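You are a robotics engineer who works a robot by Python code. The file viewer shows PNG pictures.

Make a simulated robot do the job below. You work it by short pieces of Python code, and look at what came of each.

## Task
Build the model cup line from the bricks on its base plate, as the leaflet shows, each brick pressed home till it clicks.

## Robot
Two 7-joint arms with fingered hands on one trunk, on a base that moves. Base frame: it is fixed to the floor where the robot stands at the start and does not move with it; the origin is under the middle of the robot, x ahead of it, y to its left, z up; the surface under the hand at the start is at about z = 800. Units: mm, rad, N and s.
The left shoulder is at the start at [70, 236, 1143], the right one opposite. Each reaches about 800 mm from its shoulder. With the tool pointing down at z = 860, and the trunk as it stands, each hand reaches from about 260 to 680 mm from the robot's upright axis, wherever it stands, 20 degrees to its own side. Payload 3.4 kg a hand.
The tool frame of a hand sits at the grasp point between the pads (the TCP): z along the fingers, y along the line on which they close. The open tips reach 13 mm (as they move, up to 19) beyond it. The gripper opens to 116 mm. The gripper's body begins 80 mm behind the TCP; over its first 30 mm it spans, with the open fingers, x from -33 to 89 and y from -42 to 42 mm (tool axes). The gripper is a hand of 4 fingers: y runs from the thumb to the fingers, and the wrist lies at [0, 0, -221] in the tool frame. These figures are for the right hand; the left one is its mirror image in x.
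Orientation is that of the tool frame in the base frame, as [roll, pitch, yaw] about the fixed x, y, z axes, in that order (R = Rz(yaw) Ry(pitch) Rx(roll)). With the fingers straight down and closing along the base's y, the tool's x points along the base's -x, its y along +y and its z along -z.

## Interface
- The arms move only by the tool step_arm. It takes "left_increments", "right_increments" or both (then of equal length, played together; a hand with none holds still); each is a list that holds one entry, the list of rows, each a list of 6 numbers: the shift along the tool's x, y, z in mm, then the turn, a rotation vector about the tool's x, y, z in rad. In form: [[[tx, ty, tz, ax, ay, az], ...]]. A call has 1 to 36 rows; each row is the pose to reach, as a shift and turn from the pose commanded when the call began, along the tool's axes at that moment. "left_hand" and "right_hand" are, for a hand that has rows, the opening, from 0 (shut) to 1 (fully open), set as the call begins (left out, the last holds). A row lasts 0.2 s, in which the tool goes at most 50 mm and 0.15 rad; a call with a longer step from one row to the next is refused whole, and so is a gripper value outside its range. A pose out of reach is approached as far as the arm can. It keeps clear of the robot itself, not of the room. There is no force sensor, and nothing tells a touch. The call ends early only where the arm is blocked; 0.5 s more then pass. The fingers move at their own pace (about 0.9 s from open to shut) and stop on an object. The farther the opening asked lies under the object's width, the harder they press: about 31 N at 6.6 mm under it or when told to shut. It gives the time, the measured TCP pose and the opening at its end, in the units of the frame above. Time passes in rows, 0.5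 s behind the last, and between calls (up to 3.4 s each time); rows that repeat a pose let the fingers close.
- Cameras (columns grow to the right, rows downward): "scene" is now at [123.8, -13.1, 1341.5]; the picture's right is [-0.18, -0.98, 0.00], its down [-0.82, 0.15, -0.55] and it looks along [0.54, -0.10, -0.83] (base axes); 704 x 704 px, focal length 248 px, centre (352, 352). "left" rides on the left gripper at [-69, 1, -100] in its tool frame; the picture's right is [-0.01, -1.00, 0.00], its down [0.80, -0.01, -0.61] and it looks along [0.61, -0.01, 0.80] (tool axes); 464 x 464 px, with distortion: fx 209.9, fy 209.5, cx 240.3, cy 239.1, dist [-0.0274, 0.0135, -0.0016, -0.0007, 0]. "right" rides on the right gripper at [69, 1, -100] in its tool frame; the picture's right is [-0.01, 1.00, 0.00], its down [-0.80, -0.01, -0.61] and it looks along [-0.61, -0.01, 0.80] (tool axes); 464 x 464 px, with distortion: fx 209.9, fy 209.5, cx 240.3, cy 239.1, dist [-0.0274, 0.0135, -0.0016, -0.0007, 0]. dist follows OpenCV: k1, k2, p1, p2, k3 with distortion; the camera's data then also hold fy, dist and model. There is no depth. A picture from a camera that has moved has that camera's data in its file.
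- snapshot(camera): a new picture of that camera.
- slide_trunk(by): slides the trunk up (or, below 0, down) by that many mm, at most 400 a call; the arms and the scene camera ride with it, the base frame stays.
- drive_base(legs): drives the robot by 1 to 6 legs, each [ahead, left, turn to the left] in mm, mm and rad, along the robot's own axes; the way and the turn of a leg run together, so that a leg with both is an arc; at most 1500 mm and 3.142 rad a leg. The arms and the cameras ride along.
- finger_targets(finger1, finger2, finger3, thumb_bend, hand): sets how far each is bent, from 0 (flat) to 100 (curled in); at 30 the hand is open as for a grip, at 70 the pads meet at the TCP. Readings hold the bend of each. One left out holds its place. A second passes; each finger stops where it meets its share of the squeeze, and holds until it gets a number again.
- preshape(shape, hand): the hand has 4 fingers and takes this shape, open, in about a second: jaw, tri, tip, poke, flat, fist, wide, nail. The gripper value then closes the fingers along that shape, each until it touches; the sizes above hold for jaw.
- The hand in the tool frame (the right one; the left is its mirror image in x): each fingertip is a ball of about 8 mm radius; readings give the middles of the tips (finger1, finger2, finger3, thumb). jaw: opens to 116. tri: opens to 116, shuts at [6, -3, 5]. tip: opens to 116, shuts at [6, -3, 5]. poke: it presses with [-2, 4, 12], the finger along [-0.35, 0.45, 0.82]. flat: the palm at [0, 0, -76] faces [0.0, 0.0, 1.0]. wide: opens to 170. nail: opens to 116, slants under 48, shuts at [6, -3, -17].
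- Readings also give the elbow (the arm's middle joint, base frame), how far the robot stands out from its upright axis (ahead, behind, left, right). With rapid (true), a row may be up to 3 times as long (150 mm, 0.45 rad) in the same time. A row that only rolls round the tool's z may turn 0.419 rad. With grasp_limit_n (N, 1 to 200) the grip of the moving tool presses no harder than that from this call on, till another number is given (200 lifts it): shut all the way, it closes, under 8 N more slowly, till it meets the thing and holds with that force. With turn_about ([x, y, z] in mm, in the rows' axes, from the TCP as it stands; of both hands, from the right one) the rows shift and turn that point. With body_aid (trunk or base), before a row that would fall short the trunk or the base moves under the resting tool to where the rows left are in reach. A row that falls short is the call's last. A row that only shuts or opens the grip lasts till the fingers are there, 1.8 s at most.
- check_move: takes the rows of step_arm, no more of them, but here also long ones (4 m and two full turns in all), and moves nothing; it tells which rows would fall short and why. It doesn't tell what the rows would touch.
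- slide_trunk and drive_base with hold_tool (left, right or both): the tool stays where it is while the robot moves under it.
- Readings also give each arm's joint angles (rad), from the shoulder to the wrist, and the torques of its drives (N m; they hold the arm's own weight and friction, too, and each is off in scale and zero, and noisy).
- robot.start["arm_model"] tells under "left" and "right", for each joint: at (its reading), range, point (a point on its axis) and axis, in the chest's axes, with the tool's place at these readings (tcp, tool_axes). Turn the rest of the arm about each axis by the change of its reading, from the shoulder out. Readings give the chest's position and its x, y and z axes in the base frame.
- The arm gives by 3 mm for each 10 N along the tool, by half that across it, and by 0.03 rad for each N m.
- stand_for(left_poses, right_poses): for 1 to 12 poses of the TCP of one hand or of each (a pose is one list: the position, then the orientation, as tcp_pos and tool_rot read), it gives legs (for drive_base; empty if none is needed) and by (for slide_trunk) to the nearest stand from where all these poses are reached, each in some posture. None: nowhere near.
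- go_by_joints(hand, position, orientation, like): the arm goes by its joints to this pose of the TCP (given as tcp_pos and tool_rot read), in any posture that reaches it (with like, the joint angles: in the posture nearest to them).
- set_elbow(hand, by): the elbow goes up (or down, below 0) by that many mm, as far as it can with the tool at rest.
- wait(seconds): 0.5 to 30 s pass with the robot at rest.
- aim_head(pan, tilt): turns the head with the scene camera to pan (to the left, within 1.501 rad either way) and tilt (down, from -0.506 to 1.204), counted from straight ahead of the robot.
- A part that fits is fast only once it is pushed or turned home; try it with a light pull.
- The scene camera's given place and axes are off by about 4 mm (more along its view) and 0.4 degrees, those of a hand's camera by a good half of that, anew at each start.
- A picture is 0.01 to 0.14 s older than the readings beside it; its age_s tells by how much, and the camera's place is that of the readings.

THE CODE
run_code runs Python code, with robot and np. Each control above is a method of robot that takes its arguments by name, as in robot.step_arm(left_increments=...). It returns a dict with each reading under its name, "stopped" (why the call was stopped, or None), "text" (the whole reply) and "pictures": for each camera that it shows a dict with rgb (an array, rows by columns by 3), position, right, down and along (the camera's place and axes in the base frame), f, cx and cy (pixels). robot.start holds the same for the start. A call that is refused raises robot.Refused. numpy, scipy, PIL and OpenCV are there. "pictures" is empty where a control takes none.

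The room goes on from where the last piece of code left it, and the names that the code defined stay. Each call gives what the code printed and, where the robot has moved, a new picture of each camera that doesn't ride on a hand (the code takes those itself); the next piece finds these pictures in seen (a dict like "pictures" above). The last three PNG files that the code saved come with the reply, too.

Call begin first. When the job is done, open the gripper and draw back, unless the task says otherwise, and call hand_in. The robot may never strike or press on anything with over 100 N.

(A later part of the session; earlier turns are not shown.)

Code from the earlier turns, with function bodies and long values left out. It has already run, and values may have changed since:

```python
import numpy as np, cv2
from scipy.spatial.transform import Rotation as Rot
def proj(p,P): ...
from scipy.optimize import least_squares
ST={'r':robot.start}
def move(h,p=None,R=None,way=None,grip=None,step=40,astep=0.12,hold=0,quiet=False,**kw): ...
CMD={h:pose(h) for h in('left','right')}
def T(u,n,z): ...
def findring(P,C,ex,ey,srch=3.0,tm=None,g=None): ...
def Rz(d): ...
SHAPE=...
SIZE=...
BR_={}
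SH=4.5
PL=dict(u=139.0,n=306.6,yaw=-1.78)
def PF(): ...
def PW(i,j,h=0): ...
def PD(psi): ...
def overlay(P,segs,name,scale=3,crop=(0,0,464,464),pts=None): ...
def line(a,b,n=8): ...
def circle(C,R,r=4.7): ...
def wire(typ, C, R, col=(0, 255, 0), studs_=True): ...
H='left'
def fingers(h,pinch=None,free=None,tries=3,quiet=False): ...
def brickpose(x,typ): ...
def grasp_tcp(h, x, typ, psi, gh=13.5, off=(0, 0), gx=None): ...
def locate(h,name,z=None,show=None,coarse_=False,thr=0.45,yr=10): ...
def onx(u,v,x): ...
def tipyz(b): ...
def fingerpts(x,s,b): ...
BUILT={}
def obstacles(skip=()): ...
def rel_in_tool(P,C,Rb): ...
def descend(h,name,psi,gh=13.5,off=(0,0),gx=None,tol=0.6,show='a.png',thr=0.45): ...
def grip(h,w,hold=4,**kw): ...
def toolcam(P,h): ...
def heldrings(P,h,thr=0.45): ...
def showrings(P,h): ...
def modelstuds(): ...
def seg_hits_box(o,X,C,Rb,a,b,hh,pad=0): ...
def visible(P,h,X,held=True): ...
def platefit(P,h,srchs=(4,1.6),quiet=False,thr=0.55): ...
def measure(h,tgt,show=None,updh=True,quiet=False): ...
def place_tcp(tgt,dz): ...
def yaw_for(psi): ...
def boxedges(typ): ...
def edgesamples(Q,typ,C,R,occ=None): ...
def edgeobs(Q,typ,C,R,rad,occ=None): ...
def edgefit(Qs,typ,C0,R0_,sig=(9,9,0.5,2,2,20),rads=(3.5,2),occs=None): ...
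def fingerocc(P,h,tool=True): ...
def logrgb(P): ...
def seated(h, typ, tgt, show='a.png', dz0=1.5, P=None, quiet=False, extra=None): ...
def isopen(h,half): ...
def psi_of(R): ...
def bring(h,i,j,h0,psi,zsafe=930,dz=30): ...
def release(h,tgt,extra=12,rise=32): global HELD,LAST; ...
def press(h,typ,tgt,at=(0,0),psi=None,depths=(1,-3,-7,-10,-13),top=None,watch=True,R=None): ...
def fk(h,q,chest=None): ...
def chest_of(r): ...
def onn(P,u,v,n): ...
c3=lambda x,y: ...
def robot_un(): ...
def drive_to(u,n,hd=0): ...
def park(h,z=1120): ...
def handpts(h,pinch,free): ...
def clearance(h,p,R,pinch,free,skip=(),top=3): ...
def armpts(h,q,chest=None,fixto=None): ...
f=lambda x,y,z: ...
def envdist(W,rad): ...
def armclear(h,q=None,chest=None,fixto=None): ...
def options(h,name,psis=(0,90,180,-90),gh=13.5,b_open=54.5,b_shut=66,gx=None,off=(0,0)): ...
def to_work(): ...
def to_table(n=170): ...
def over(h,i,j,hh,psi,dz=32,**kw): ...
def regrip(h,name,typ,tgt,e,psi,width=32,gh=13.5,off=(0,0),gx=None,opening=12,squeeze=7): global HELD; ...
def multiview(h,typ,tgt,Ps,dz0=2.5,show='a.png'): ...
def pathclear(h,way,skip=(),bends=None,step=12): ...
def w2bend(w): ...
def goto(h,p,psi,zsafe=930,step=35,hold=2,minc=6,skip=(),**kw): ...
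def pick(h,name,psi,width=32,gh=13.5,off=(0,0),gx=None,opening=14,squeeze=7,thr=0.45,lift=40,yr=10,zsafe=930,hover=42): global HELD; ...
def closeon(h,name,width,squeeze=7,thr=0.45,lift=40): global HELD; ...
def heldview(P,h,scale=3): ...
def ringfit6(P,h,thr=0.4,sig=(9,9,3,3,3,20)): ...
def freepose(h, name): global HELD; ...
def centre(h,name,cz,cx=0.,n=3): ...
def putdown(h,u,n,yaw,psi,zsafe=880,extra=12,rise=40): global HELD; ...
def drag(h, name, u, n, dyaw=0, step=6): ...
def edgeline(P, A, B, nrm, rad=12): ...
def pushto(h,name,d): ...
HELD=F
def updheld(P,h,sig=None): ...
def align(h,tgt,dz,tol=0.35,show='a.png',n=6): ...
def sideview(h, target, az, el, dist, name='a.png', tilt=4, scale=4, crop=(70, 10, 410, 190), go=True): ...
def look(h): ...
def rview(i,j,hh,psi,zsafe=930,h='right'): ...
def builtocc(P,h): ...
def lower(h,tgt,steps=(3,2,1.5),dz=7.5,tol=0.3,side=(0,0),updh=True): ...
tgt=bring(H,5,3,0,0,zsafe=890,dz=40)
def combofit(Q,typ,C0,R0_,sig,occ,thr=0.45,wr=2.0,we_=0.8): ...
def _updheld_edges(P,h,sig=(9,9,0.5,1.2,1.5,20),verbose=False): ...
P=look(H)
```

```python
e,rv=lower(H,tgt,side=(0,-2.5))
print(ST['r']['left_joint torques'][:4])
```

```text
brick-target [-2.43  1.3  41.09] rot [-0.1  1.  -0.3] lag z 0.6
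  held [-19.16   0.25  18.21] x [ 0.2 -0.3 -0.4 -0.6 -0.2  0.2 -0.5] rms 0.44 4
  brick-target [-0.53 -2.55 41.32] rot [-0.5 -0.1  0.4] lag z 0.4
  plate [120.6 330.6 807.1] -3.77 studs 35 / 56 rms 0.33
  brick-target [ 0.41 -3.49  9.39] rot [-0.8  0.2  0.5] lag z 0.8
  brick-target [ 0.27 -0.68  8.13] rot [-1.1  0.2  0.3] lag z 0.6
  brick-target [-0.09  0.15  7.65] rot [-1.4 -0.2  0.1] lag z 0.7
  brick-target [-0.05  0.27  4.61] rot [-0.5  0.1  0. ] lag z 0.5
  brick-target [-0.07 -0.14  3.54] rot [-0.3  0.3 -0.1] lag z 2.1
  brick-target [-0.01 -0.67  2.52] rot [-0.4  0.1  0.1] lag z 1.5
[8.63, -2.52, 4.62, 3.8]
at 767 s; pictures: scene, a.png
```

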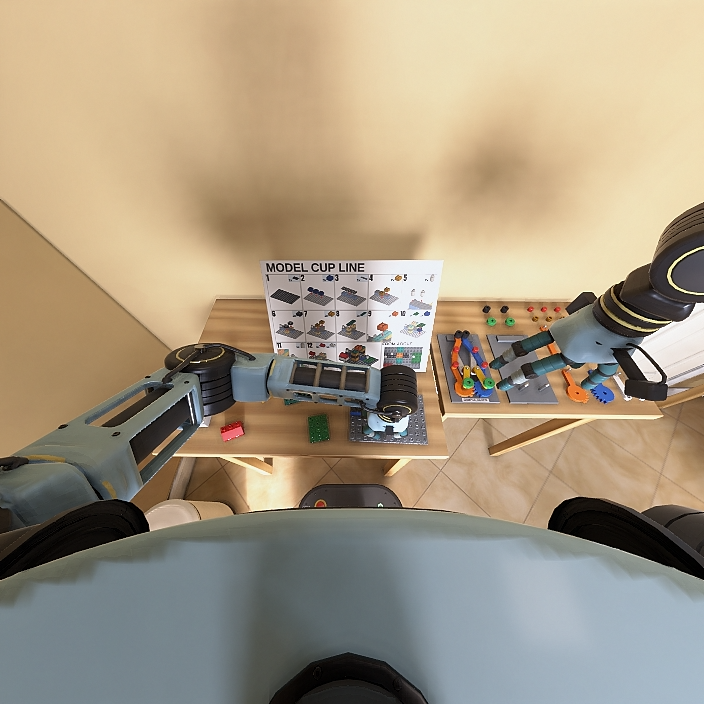

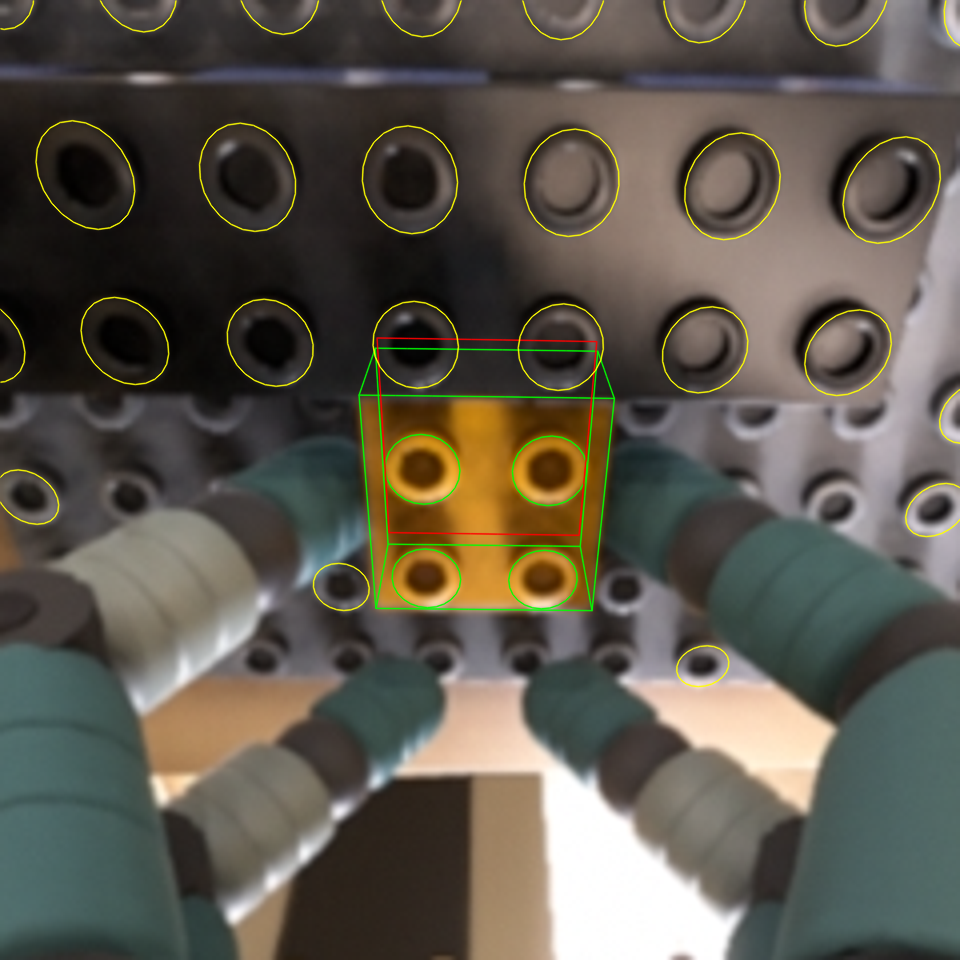

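```python
c0,Rp=PF(); move(H,CMD[H][0]+Rp@[0,0.4,0],hold=3,quiet=True); e,rv,P=measure(H,tgt,quiet=True)
e,x,P1=release(H,tgt,rise=38)
over(H,5,3,19.2,150,dz=40); P2=look(H)
e,rv=multiview(H,'22',tgt,[P1,P2])
```

```text
brick-target [-0.02 -0.85  2.11] rot [-0.4  0.1 -0.1] lag z 1.8
grip 44 -> 43.3 [[-18.7, 29.3, 4.5], [19.2, 29.6, 5.1], [19.1, -30.0, 5.2], [-18.9, -29.8, 4.6]] z 827.3
  sits [ 0.15 -0.46  2.5 ] rot [ 0.6 -0.4 -0.1] rms 0.17 26 ring heights [3.5, 3.5, 3.3, 3.6] studs 58
  path clearance (16.1, 'kplate', array([114., 331., 867.]))
  views 2 edges [-0.02  0.36  3.23] rot [ 0.3  0.1 -0. ] rms 0.52 | rings [ 0.09 -0.24  2.91] [3.1, 2.9, 2.8, 2.9]
at 777 s; pictures: scene, b.png, a.png
```

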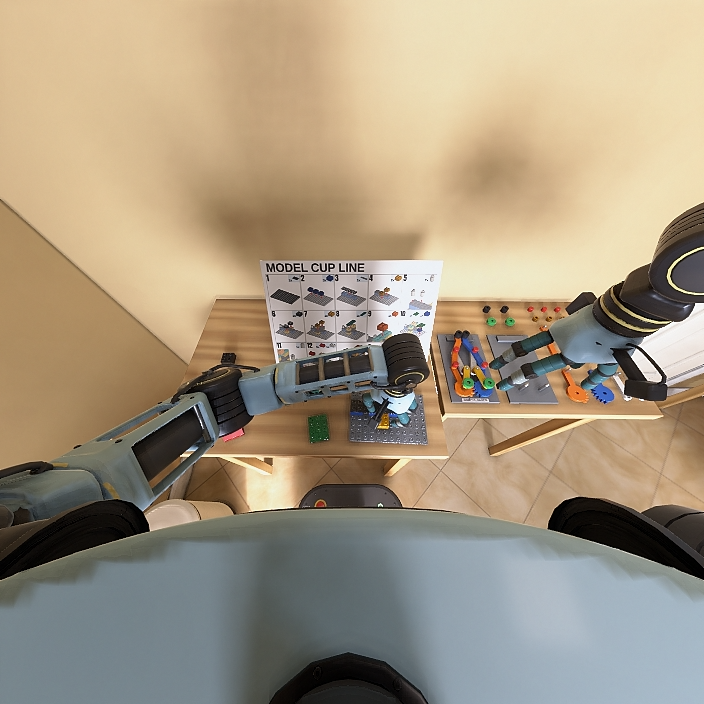

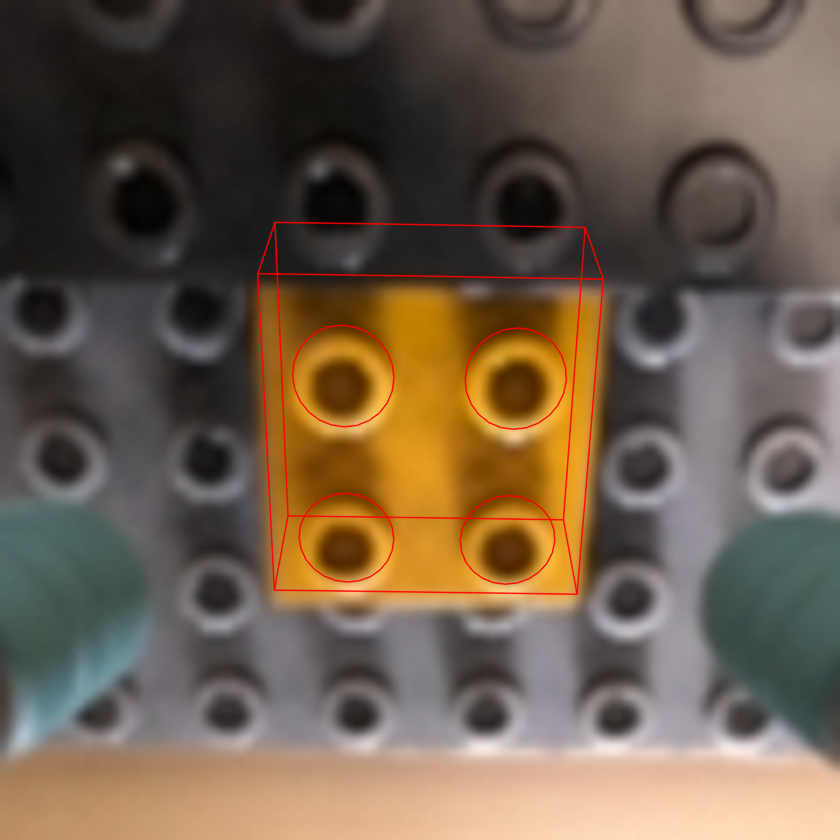

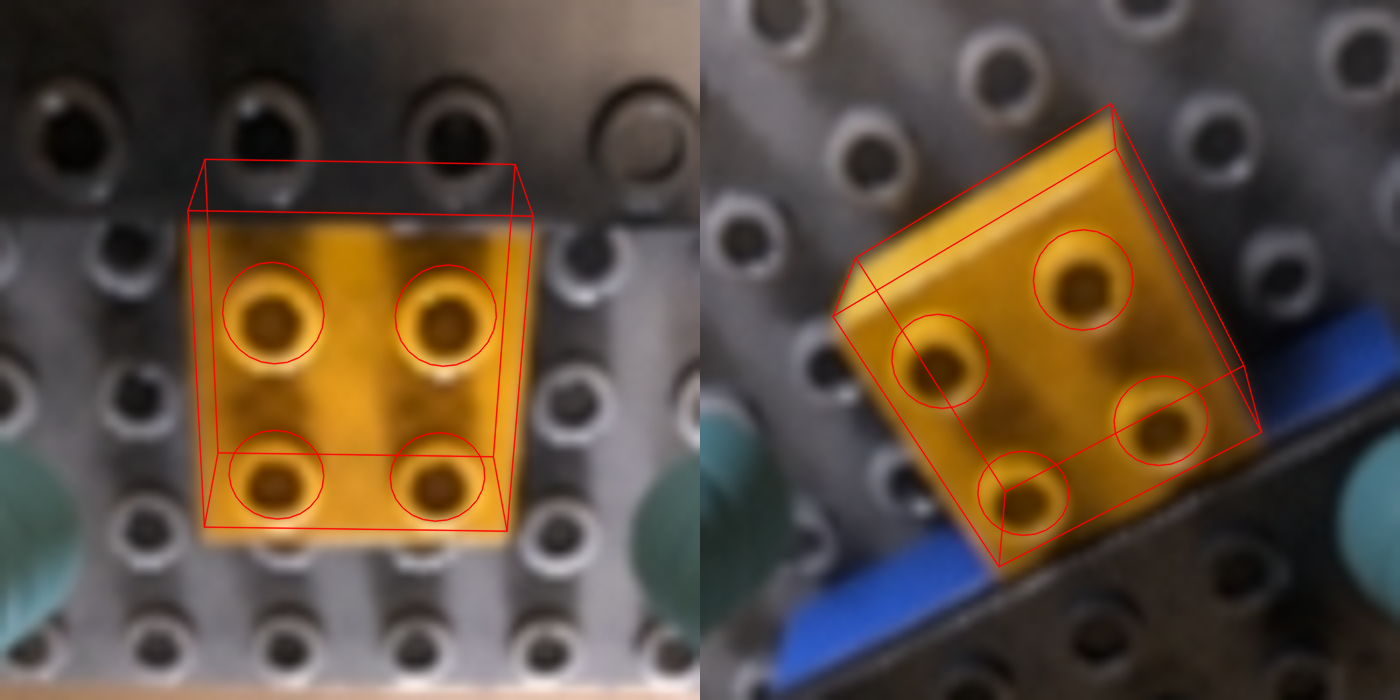

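```python
def verify(h,typ,tgt,psis,dz=40,dz0=0.3,show='a.png'):
    i,j,h0,yaw=tgt; Ps=[]
    for ps in psis:
        over(h,i,j,h0+SIZE[typ][2],ps,dz=dz,hold=3); Ps.append(look(h))
    return multiview(h,typ,tgt,Ps,dz0,show)
over(H,5,3,19.2,0,dz=40)
press(H,'22',tgt,psi=0,watch=False); grip(H,50,hold=3)
verify(H,'22',tgt,(0,150))
BUILT['y1']=('22',5,3,0,0)
```

```text
press 1 z-z0 3.2 [8.7, -2.92, 4.31, 2.7] [-0.3 -1.6]
 press -3 z-z0 0.9 [7.95, -2.0, 3.63, 2.04] [ 0.9 -0.5]
 press -7 z-z0 -0.9 [4.96, -1.94, 1.38, 1.39] [0.2 0.5]
 press -10 z-z0 -0.3 [3.06, -1.45, -0.54, 1.12] [ 0.2 -1.1]
 press -13 z-z0 -1.5 [1.62, -1.28, -1.77, -0.11] [-0.7  0.5]
grip 50 -> 49.5 [[-19.8, 32.2, 3.9], [18.9, 31.3, 3.6], [18.9, -33.1, 4.1], [-18.8, -33.6, 5.1]] z 859.7
  path clearance (16.1, 'kplate', array([114., 331., 867.]))
  views 2 edges [0.03 0.27 0.55] rot [-1.4 -0.5  0.3] rms 0.36 | rings [ 0.01 -0.1  -0.46] [-0.3, -0.6, -0.3, -0.6]
at 800 s; pictures: scene, a.png
```

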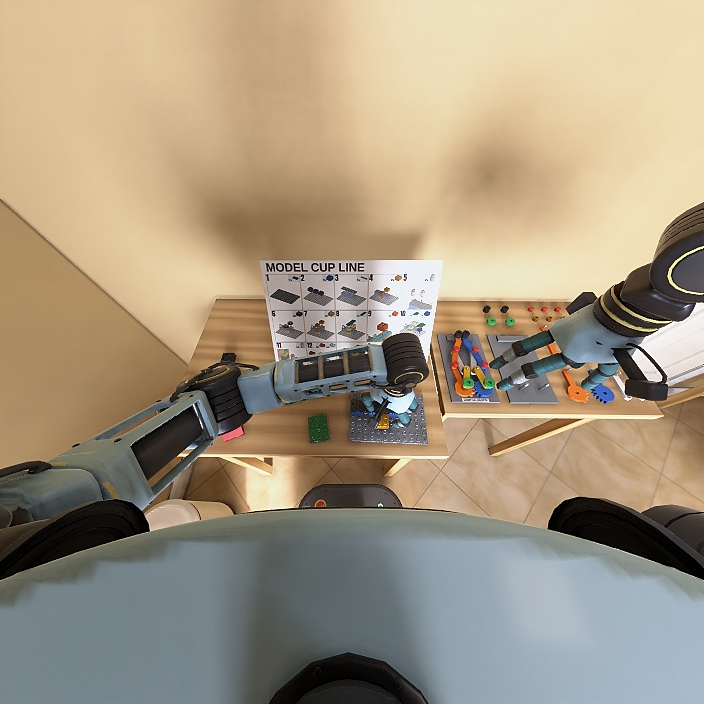

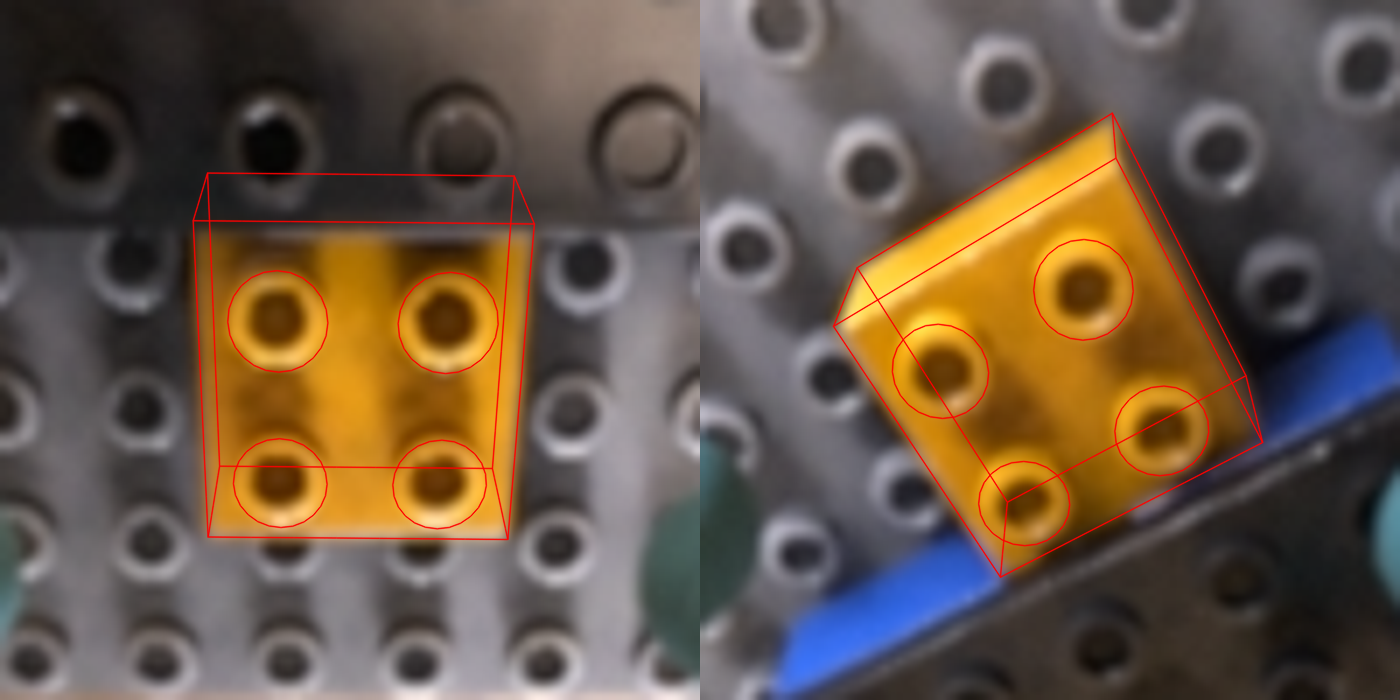

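```python
pick(H,'y2',-90,zsafe=885)
tgt=bring(H,5,7,0,180,zsafe=890,dz=40); print(ST['r']['left_joint angles'],armclear(H))
```

```text
left hand would fall short: row 5, 6 (row 5: joint 6, 7 at its end (1 is at the shoulder); short by 20.0 mm and 1.344 rad; another posture of the arm reaches the last pose; with body_aid the robot looks for a place from which the rows are in reach)
left fingertips at the last pose, as now bent (base frame): [[472.0, 74.0, 858.0], [459.0, 109.0, 858.0], [398.0, 88.0, 858.0], [410.0, 52.0, 857.0]]
Traceback (most recent call last):
  File "code104", line 2, in <module>
    pick(H,'y2',-90,zsafe=885)
    ~~~~^^^^^^^^^^^^^^^^^^^^^^
  File "code72", line 35, in pick
    goto(h,p+[0,0,hover],psi+x[3],zsafe,grip=(width+opening)/116,hold=3)
    ~~~~^^^^^^^^^^^^^^^^^^^^^^^^^^^^^^^^^^^^^^^^^^^^^^^^^^^^^^^^^^^^^^^^
  File "code72", line 23, in goto
    if not t.startswith('every'): print(t); raise Exception('not in reach')
                                            ^^^^^^^^^^^^^^^^^^^^^^^^^^^^^^^
Exception: not in reach
at 800 s; pictures: scene
```

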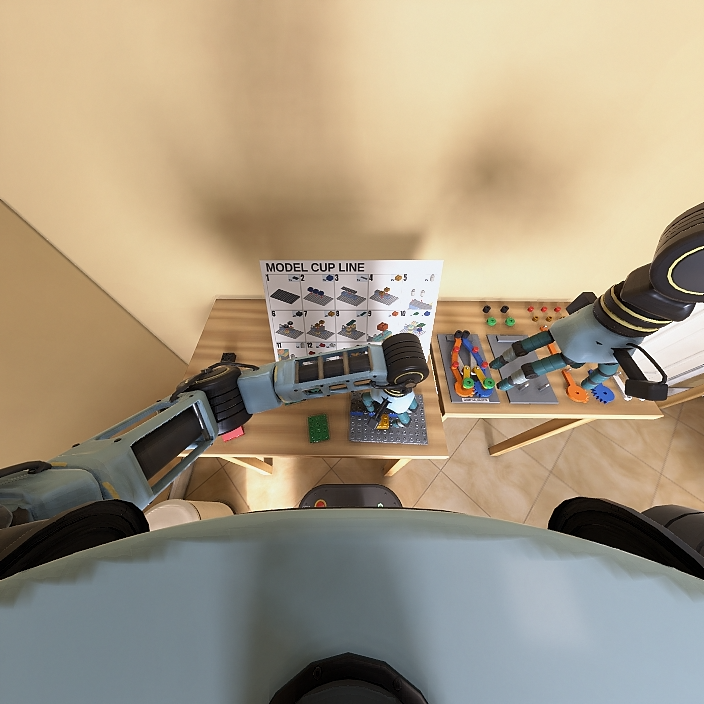

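```python
def rel(p0,R0_,rows):
    out=[];prev=np.zeros(3)
    for p,R in rows:
        rv=Rot.from_matrix(R0_.T@R).as_rotvec(); a=np.linalg.norm(rv)
        if a>1e-6:
            alt=rv*(a-2*np.pi)/a
            if np.linalg.norm(alt-prev)<np.linalg.norm(rv-prev): rv=alt
        prev=rv; out.append([float(v) for v in np.r_[R0_.T@(p-p0),rv]])
    return out
goto(H,T(-50,340,890),45,zsafe=890,quiet=True)
pick(H,'y2',-90,zsafe=885)
goto(H,T(-50,340,890),60,zsafe=890,quiet=True)
tgt=bring(H,5,7,0,180,zsafe=890,dz=40); print(ST['r']['left_joint angles'],armclear(H))
```

```text
left at [435.5  80.7 862.7] err [0.4 1.7 1.2] rot err [-0.002  0.005  0.   ] w 46.0
y2 [-204.082  396.025  824.7     38.261] rings 4 rms 0.07
y2 [-206.136  395.231  824.7     37.701] rings 4 rms 0.2
  off [2.141 0.75  1.   ] -0.81
y2 [-204.764  394.768  824.7     38.028] rings 4 rms 0.27
  off [ 0.805 -0.525  0.5  ] 0.43
y2 [-204.033  395.421  824.7     37.798] rings 4 rms 0.09
  off [-0.898  0.537 -1.9  ] -0.2
y2 [-204.28   396.153  824.7     37.861] rings 4 rms 0.08
  off [ 0.043 -0.151 -0.7  ] 0.38
grip 34 -> 33.8 [[-19.1, 24.1, 4.1], [19.2, 23.5, 4.2], [19.4, -25.2, 4.5], [-19.5, -24.7, 5.2]] z 818.8
grip 25 -> 26.5 [[-19.1, 23.6, 5.7], [18.4, 19.9, 4.2], [19.6, -19.0, 4.7], [-18.4, -22.1, 4.9]] z 819.0
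y2 [-204.855  396.694  824.7     37.872] rings 4 rms 0.13
  held [-17.68   0.84  18.16] x [-1.1  0.1 -0.1  0.2  2.4  0.1 -0.2] rms 0.38 4
in hand [-17.684   0.84   18.158]
  held [-18.69   0.97  18.2 ] x [ 0.5  0.2 -0.1  0.2  0.1 -0.4 -0.2] rms 0.47 4
lifted [-18.69    0.973  18.198]
(5, 7, 0, -90) clearance [(6.6, 'kplate'), (7.1, 'b3'), (7.4, 'b2')]
  path clearance (19.9, 'kplate', array([108., 398., 866.]))
left at [ 339.  -232.5  865.1] err [ 0.4  2.8 -0.5] rot err [-0.001 -0.002  0.003] w 26.3
  plate [121.2 331.2 806.9] -3.56 studs 48 / 80 rms 0.29
  brick-target [-3.44 -1.07 39.53] rot [ 2.1  0.6 -0.2] lag z -0.5
[0.913, 0.002, -1.318, 1.443, -2.264, 1.684, 2.827] [(151.9, 'leaflet'), (157.5, 'prop'), ('leftwall', 537)]
at 828 s; pictures: scene, b.png, a.png
```

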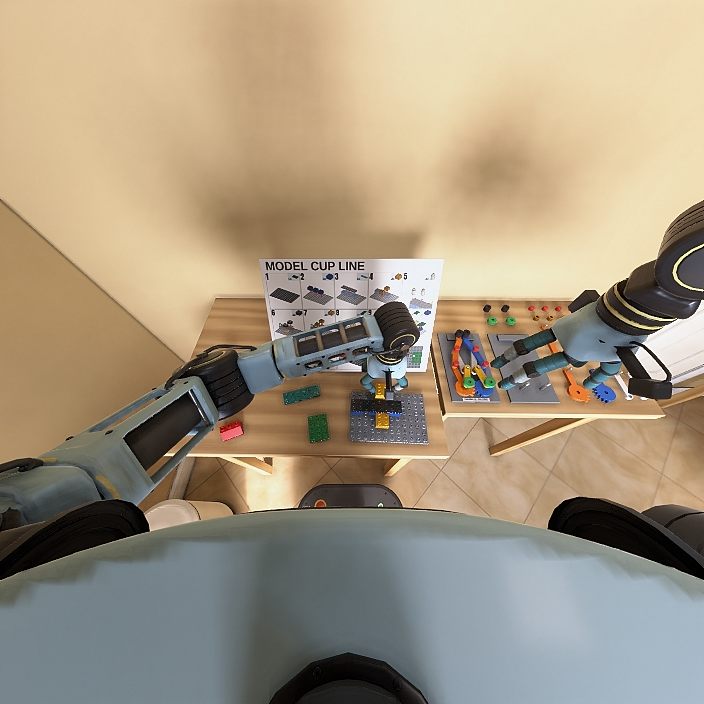

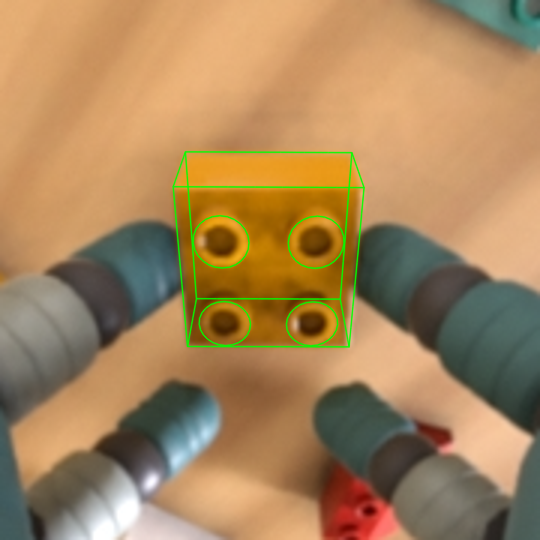

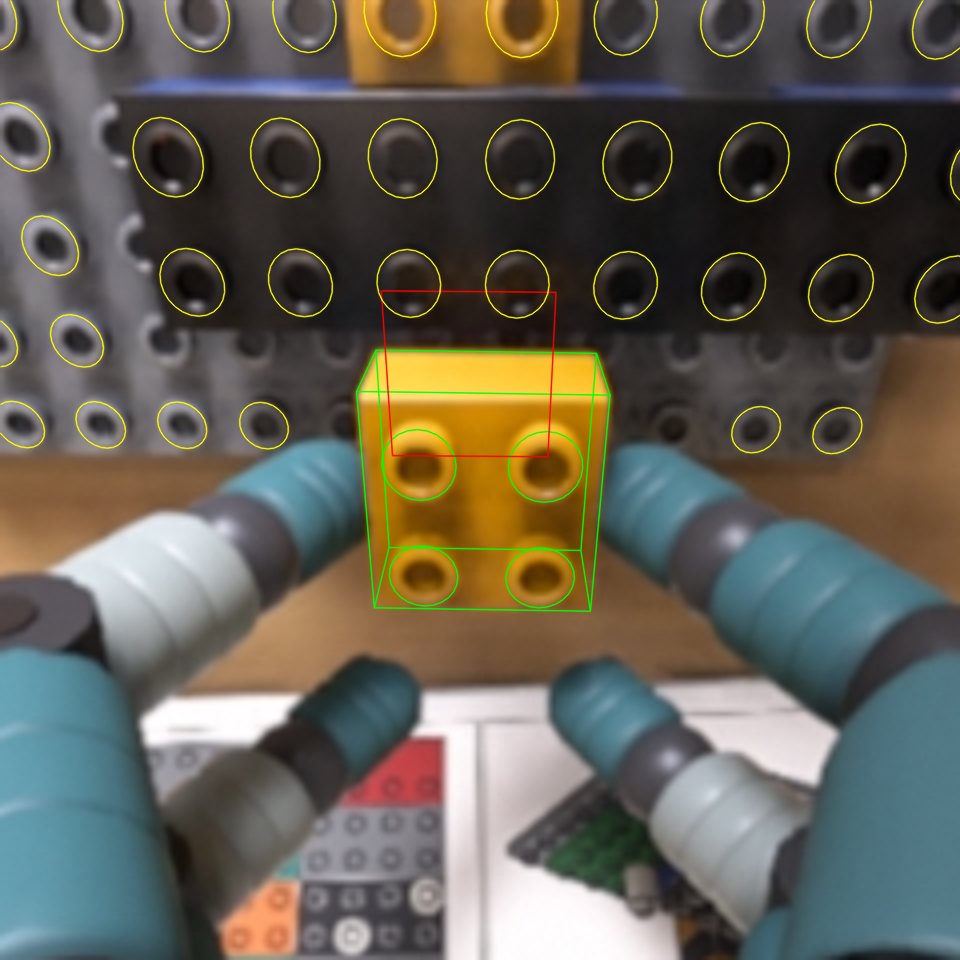

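```python
e,rv=lower(H,tgt,side=(0,3.0))
assert np.abs(e[:2]).max()<1.1 and e[2]<3.8
e,x,P1=release(H,tgt,rise=38)
over(H,5,7,19.2,30,dz=42); P2=look(H)
e,rv=multiview(H,'22',tgt,[P1,P2])
```

```text
brick-target [-3.42 -1.04 39.49] rot [ 2.   0.6 -0.2] lag z -0.5
  brick-target [ 0.75  2.41 39.71] rot [ 2.  -0.5 -0. ] lag z 1.0
  plate [121.1 330.9 807.3] -3.58 studs 38 / 79 rms 0.29
  brick-target [0.28 3.35 9.29] rot [ 1.6 -0.  -0. ] lag z 0.3
  brick-target [-0.67  0.13  7.88] rot [ 1.5  0.2 -0.1] lag z 0.1
  brick-target [-0.65 -0.01  7.88] rot [ 1.3 -0.1  0. ] lag z 0.1
  held [-18.51   1.07  18.21] x [-0.7 -0.  -0.1 -0.5  1.9 -0.1 -0.2] rms 0.31 4
  brick-target [0.29 0.5  8.34] rot [ 2.1  0.3 -0.1] lag z 0.7
  held [-19.06   1.11  18.3 ] x [ 0.2 -0.1 -0.2 -0.   0.9  0.1 -0.3] rms 0.36 4
  brick-target [ 0.27 -0.12  7.26] rot [ 1.1 -0.1  0. ] lag z 0.7
  brick-target [0.07 0.1  4.18] rot [1.1 0.1 0.1] lag z -0.4
  brick-target [-0.11  0.31  3.18] rot [1.1 0.  0. ] lag z 1.3
  held [-17.9    0.97  18.04] x [-0.8 -0.1  0.  -0.3  0.9  0.   0.1] rms 0.22 4
  brick-target [-0.04  0.78  2.1 ] rot [1.1 0.2 0.1] lag z 0.5
grip 44 -> 43.8 [[-18.4, 29.9, 5.0], [18.3, 30.1, 3.4], [19.4, -30.1, 3.4], [-19.2, -29.9, 4.1]] z 826.3
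  sits [0.1  0.31 1.99] rot [ 0.7 -0.4 -0.1] rms 0.16 27 ring heights [2.2, 2.2, 2.7, 2.6] studs 50
  path clearance (18.1, 'kplate', array([118., 363., 869.]))
  views 2 edges [-0.37 -0.41  2.75] rot [-1.2  0.9 -0.1] rms 0.58 | rings [-0.1  -0.23  2.9 ] [2.8, 2.7, 2.9, 3.2]
at 851 s; pictures: scene, b.png, a.png
```

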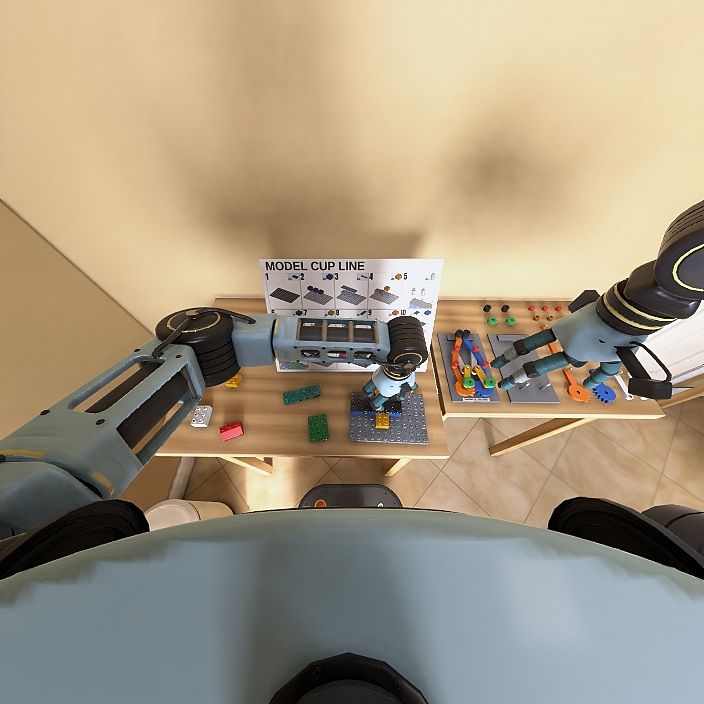

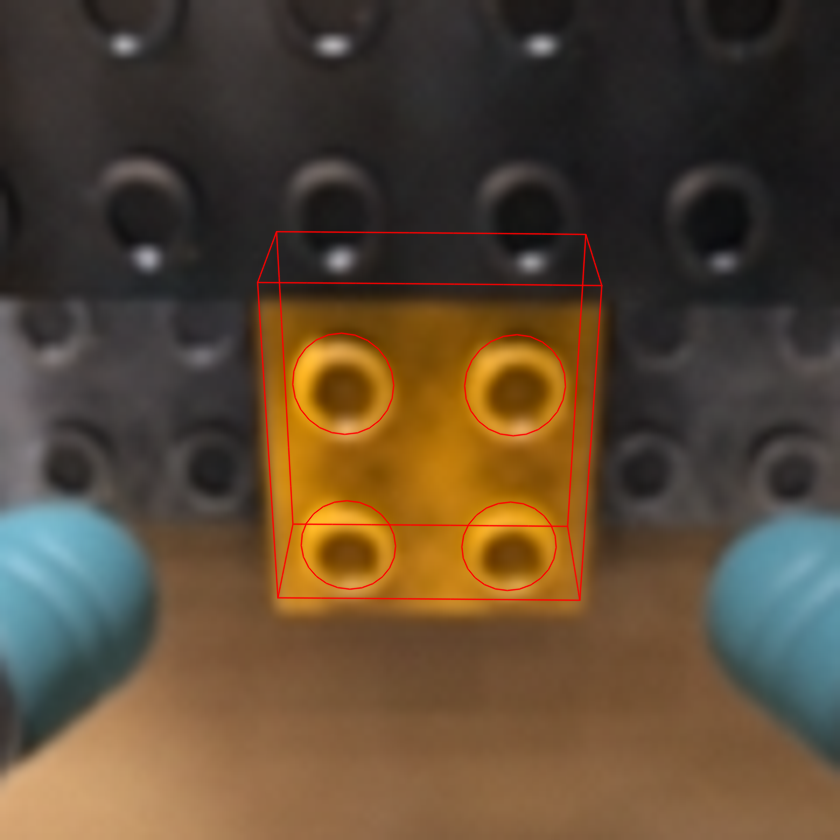

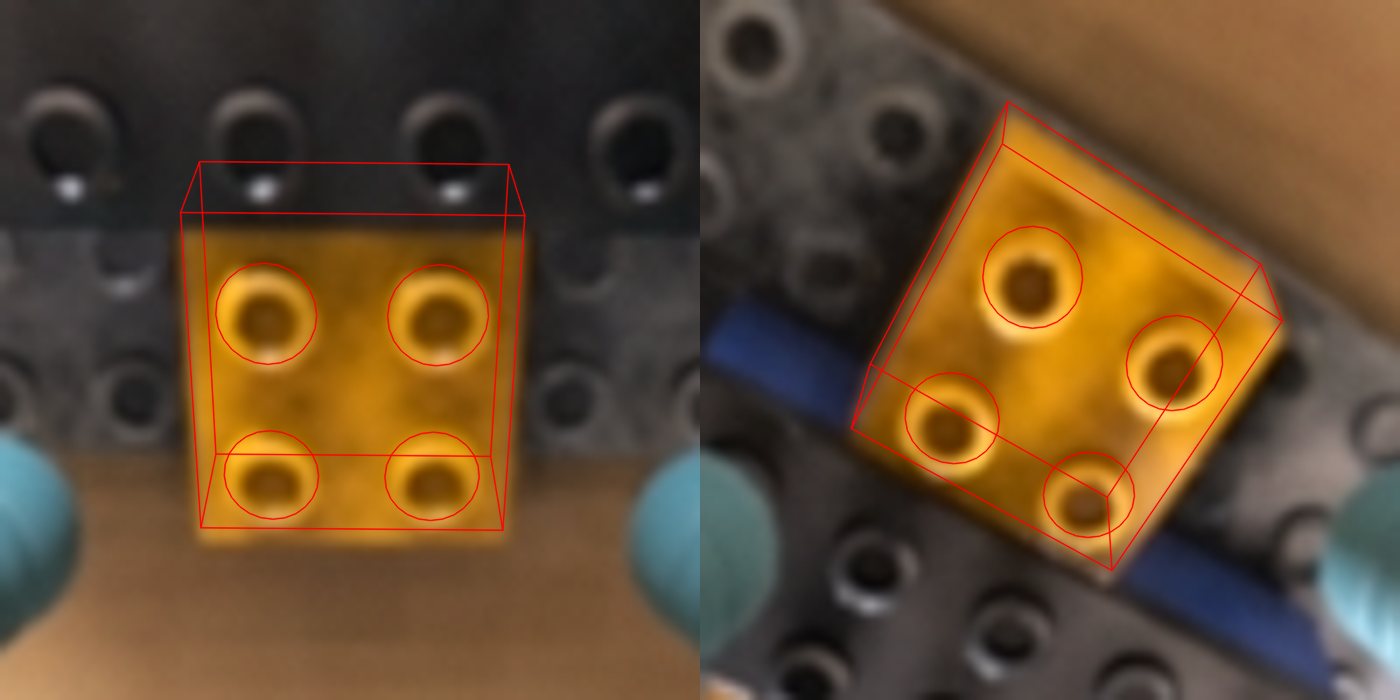

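```python
import inspect
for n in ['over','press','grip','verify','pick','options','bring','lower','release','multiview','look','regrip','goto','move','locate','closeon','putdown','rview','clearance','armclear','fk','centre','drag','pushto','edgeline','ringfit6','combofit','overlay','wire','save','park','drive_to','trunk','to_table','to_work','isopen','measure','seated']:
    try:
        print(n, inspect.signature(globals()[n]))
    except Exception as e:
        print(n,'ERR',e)
print(tgt, BUILT, PL)
print({k:(v[0],np.round(v[1],2)) for k,v in BR_.items()})
over(H,5,7,19.2,180,dz=40); press(H,'22',tgt,psi=180,watch=False); grip(H,50,hold=3); verify(H,'22',tgt,(180,30),dz=42)
```

```text
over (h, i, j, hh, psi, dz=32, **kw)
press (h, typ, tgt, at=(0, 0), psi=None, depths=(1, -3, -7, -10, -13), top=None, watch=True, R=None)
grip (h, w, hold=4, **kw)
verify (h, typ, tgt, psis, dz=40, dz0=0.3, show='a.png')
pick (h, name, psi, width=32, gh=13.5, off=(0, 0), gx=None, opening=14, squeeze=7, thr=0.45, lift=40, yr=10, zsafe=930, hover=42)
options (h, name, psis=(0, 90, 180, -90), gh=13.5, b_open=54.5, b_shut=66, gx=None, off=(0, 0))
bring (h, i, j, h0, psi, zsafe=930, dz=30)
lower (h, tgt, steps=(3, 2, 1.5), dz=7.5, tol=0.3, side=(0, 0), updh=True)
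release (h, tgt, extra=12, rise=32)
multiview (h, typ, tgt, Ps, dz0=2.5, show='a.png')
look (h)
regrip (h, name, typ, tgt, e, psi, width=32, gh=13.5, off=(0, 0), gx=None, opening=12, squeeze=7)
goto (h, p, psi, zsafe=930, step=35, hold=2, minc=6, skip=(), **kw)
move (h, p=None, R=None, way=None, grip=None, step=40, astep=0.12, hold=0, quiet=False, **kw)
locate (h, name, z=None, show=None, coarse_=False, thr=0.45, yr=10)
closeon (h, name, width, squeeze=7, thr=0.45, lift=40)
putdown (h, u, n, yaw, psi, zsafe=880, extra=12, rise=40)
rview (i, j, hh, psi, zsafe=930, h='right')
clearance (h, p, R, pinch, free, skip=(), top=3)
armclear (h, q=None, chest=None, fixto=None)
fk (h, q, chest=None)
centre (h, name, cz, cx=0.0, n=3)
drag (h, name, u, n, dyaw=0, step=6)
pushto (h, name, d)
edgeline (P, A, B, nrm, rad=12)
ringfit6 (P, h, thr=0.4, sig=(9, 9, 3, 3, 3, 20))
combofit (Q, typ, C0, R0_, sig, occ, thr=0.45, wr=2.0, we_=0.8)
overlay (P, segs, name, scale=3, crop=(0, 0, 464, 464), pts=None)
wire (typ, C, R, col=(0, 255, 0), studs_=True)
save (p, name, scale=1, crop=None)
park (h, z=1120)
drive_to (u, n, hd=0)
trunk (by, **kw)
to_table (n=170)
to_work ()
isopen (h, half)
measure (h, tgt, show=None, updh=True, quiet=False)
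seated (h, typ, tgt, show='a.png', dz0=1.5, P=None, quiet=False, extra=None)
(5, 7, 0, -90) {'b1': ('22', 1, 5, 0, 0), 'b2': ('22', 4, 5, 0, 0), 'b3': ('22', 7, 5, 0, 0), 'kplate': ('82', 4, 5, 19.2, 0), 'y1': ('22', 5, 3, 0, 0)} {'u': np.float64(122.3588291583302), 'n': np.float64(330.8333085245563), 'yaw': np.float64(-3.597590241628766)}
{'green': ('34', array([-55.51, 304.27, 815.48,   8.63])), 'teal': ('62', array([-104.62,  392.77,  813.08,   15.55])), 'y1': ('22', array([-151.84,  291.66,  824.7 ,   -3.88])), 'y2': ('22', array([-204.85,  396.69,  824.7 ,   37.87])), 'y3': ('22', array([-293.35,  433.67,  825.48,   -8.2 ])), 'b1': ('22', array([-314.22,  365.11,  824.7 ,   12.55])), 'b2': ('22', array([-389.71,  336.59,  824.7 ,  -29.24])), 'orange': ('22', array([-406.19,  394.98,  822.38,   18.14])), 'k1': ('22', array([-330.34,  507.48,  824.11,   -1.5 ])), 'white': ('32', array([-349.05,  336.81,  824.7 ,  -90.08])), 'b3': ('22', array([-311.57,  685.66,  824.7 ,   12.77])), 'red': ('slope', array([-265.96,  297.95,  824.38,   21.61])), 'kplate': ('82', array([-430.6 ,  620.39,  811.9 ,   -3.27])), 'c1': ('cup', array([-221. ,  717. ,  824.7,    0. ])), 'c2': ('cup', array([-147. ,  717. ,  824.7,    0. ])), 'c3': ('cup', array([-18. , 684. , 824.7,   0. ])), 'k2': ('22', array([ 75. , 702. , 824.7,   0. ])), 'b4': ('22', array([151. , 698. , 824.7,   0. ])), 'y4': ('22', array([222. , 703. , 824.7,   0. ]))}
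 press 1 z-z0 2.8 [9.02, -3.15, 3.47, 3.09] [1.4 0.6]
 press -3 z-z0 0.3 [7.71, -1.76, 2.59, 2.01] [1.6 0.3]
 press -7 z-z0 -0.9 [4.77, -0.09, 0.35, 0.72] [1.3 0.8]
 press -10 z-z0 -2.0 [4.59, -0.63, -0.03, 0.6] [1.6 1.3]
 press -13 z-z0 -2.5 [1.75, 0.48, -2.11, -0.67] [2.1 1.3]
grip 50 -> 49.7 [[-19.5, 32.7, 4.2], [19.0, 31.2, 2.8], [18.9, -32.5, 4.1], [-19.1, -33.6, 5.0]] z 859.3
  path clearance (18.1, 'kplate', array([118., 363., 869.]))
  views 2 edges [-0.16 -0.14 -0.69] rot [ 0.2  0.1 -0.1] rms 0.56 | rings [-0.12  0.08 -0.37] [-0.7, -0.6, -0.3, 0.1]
at 874 s; pictures: scene, a.png
```

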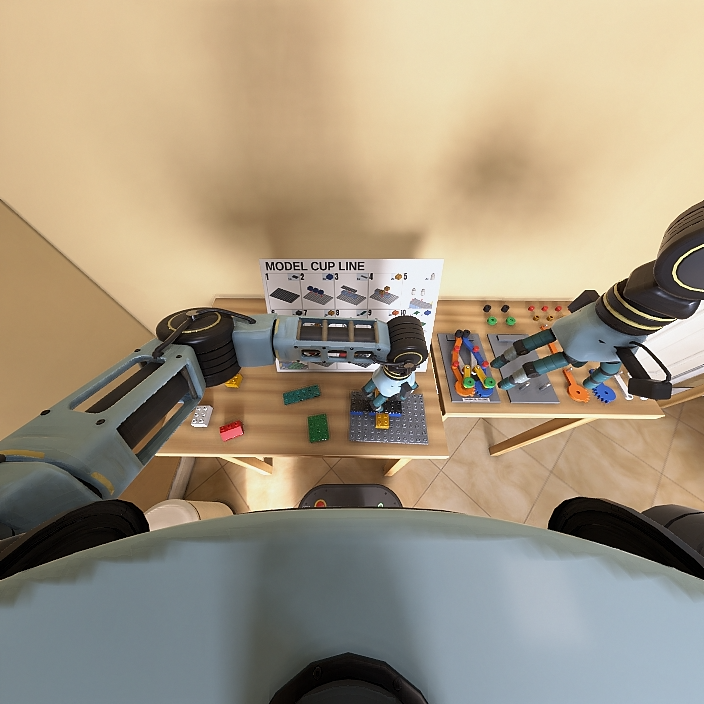

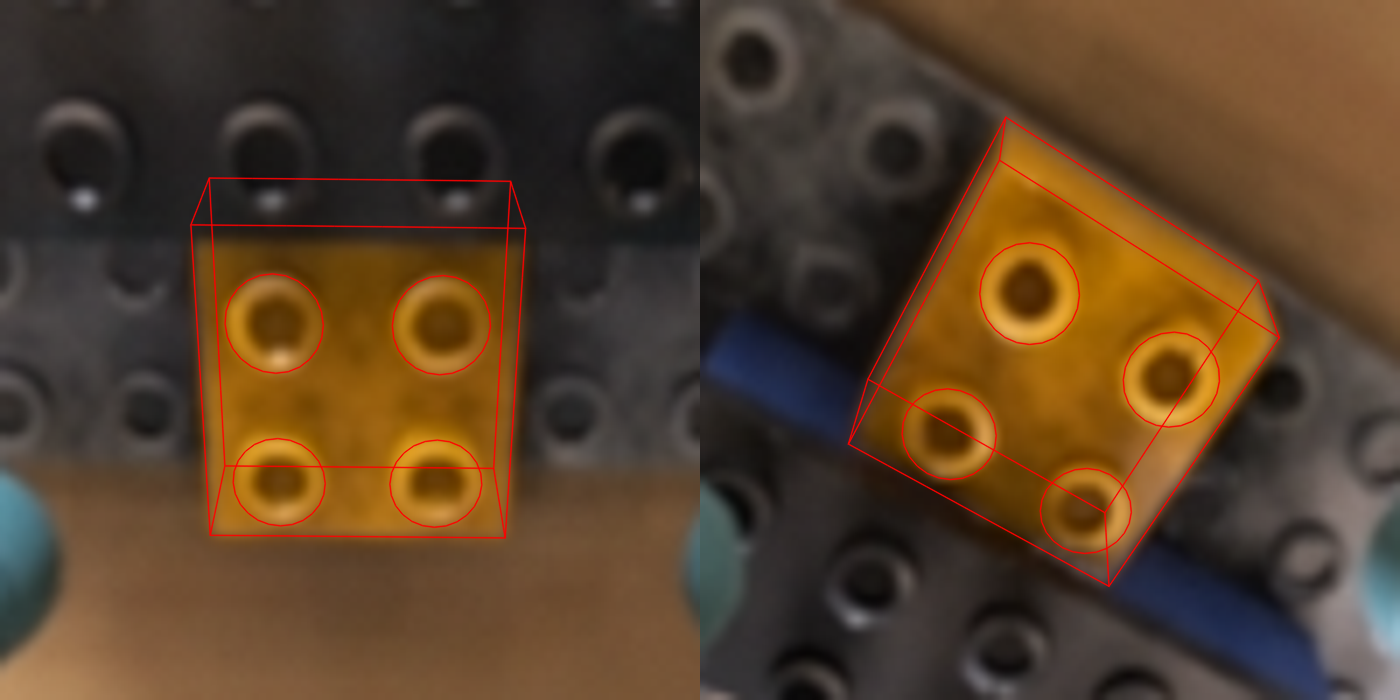

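```python
BUILT['y2']=('22',5,7,0,0)
import types
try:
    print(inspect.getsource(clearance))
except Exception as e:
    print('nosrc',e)
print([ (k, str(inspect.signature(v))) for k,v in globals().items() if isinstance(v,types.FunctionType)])
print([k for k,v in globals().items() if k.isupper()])
import os; print(os.getcwd(), os.listdir('.'))
```

```text
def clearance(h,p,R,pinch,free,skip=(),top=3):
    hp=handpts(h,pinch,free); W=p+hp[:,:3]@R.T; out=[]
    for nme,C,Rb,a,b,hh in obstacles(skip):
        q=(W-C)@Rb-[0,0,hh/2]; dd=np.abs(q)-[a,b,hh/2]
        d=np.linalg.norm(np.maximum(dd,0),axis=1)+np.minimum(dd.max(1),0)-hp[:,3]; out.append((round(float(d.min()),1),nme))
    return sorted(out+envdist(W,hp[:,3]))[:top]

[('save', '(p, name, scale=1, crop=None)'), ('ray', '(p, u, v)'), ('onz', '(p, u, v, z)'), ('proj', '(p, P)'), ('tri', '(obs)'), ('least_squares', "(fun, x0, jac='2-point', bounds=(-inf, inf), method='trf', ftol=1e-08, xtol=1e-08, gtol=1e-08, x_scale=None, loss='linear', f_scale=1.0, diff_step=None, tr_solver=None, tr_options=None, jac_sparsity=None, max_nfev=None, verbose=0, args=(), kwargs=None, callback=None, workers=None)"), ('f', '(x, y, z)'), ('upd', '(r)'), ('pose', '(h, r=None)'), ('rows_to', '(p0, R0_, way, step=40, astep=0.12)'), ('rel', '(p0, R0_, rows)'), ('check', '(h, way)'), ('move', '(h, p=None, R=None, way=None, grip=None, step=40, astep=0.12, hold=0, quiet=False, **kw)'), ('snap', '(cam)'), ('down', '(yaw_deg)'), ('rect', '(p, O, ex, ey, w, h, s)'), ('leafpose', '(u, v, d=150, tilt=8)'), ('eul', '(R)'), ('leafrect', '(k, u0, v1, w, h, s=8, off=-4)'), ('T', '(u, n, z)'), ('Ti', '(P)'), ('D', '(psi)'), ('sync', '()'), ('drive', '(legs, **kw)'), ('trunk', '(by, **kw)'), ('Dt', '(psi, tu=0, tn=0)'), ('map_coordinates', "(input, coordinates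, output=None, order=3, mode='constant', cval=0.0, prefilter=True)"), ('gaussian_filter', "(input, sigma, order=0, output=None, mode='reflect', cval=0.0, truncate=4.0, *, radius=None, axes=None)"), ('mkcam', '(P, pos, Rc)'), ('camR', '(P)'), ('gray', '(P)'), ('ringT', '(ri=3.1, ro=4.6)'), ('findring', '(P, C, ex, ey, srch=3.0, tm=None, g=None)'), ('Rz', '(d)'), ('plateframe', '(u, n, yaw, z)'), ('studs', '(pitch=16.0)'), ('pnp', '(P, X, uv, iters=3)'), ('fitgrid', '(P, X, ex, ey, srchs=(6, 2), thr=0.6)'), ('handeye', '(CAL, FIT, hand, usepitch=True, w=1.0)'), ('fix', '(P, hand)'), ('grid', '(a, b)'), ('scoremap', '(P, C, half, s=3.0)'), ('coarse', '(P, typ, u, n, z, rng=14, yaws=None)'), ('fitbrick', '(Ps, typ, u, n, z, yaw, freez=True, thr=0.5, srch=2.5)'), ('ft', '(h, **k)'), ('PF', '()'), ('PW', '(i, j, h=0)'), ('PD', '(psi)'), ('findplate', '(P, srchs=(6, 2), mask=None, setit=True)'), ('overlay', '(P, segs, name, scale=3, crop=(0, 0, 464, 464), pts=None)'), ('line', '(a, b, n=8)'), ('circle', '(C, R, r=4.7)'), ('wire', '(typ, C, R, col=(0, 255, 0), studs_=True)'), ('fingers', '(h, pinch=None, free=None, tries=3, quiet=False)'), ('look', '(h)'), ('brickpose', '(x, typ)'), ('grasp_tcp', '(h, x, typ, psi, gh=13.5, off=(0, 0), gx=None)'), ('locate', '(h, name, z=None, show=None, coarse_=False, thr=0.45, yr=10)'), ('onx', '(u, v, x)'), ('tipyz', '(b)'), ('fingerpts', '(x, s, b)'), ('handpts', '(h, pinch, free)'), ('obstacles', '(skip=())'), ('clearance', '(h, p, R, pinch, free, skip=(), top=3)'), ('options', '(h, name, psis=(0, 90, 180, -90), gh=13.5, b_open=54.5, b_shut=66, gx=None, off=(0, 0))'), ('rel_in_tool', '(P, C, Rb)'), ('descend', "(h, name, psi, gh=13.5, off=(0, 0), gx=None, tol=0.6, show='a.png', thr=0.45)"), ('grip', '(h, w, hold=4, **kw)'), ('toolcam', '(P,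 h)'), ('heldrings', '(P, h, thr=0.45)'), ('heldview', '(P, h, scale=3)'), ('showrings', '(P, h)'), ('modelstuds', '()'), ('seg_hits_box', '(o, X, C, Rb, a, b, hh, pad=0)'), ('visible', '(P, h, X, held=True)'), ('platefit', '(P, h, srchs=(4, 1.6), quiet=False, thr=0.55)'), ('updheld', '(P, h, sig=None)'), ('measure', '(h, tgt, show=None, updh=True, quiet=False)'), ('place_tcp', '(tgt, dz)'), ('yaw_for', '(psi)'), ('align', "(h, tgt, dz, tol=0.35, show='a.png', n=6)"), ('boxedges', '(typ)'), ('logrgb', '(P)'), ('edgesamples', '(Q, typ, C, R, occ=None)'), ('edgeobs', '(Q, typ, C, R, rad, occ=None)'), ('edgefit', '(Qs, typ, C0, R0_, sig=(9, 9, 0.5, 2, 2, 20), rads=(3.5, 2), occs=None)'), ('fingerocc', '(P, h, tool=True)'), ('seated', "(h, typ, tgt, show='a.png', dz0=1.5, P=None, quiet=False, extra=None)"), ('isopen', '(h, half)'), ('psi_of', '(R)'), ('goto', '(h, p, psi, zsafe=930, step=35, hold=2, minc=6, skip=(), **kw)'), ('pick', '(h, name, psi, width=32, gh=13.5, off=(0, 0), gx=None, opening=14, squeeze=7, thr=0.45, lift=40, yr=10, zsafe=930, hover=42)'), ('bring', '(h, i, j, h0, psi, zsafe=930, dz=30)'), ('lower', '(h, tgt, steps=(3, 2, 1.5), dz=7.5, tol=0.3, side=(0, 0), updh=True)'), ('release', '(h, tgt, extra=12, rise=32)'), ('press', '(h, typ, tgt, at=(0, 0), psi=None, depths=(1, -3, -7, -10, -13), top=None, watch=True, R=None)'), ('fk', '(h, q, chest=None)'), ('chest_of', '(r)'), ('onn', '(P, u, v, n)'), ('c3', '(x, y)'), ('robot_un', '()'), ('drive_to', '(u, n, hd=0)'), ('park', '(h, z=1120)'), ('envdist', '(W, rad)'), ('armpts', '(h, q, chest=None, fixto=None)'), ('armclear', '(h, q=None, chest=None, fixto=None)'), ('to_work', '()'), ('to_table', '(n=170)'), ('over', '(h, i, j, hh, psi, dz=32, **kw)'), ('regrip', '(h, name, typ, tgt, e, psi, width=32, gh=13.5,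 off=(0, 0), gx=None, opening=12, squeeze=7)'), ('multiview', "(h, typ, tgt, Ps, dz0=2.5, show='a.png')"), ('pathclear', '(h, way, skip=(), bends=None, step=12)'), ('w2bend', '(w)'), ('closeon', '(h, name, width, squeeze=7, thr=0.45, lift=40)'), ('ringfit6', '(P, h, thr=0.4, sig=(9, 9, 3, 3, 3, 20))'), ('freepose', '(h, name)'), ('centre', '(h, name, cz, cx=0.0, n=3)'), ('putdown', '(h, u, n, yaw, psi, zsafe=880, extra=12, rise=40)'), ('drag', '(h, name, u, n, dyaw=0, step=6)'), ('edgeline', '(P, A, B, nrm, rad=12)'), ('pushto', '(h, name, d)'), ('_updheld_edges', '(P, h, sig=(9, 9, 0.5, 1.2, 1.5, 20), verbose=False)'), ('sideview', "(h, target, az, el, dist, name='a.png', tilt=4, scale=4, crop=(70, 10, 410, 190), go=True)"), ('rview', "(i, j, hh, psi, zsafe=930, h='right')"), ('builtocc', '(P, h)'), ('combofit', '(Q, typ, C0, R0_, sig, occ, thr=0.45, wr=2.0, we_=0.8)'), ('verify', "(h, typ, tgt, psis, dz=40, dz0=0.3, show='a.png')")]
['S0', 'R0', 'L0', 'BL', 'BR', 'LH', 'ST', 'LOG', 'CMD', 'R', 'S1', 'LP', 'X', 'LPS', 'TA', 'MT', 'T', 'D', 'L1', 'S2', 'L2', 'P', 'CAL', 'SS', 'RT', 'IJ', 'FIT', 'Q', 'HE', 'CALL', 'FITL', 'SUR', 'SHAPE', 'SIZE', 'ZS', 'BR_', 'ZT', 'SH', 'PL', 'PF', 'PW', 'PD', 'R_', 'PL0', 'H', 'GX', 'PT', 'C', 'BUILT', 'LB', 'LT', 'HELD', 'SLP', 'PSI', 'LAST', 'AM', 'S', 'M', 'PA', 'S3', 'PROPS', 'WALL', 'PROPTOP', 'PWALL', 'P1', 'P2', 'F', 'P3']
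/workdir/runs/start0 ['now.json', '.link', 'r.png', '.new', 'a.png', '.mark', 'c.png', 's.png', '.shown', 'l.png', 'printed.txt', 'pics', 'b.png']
at 874 s; pictures: none, as the robot has not moved
```

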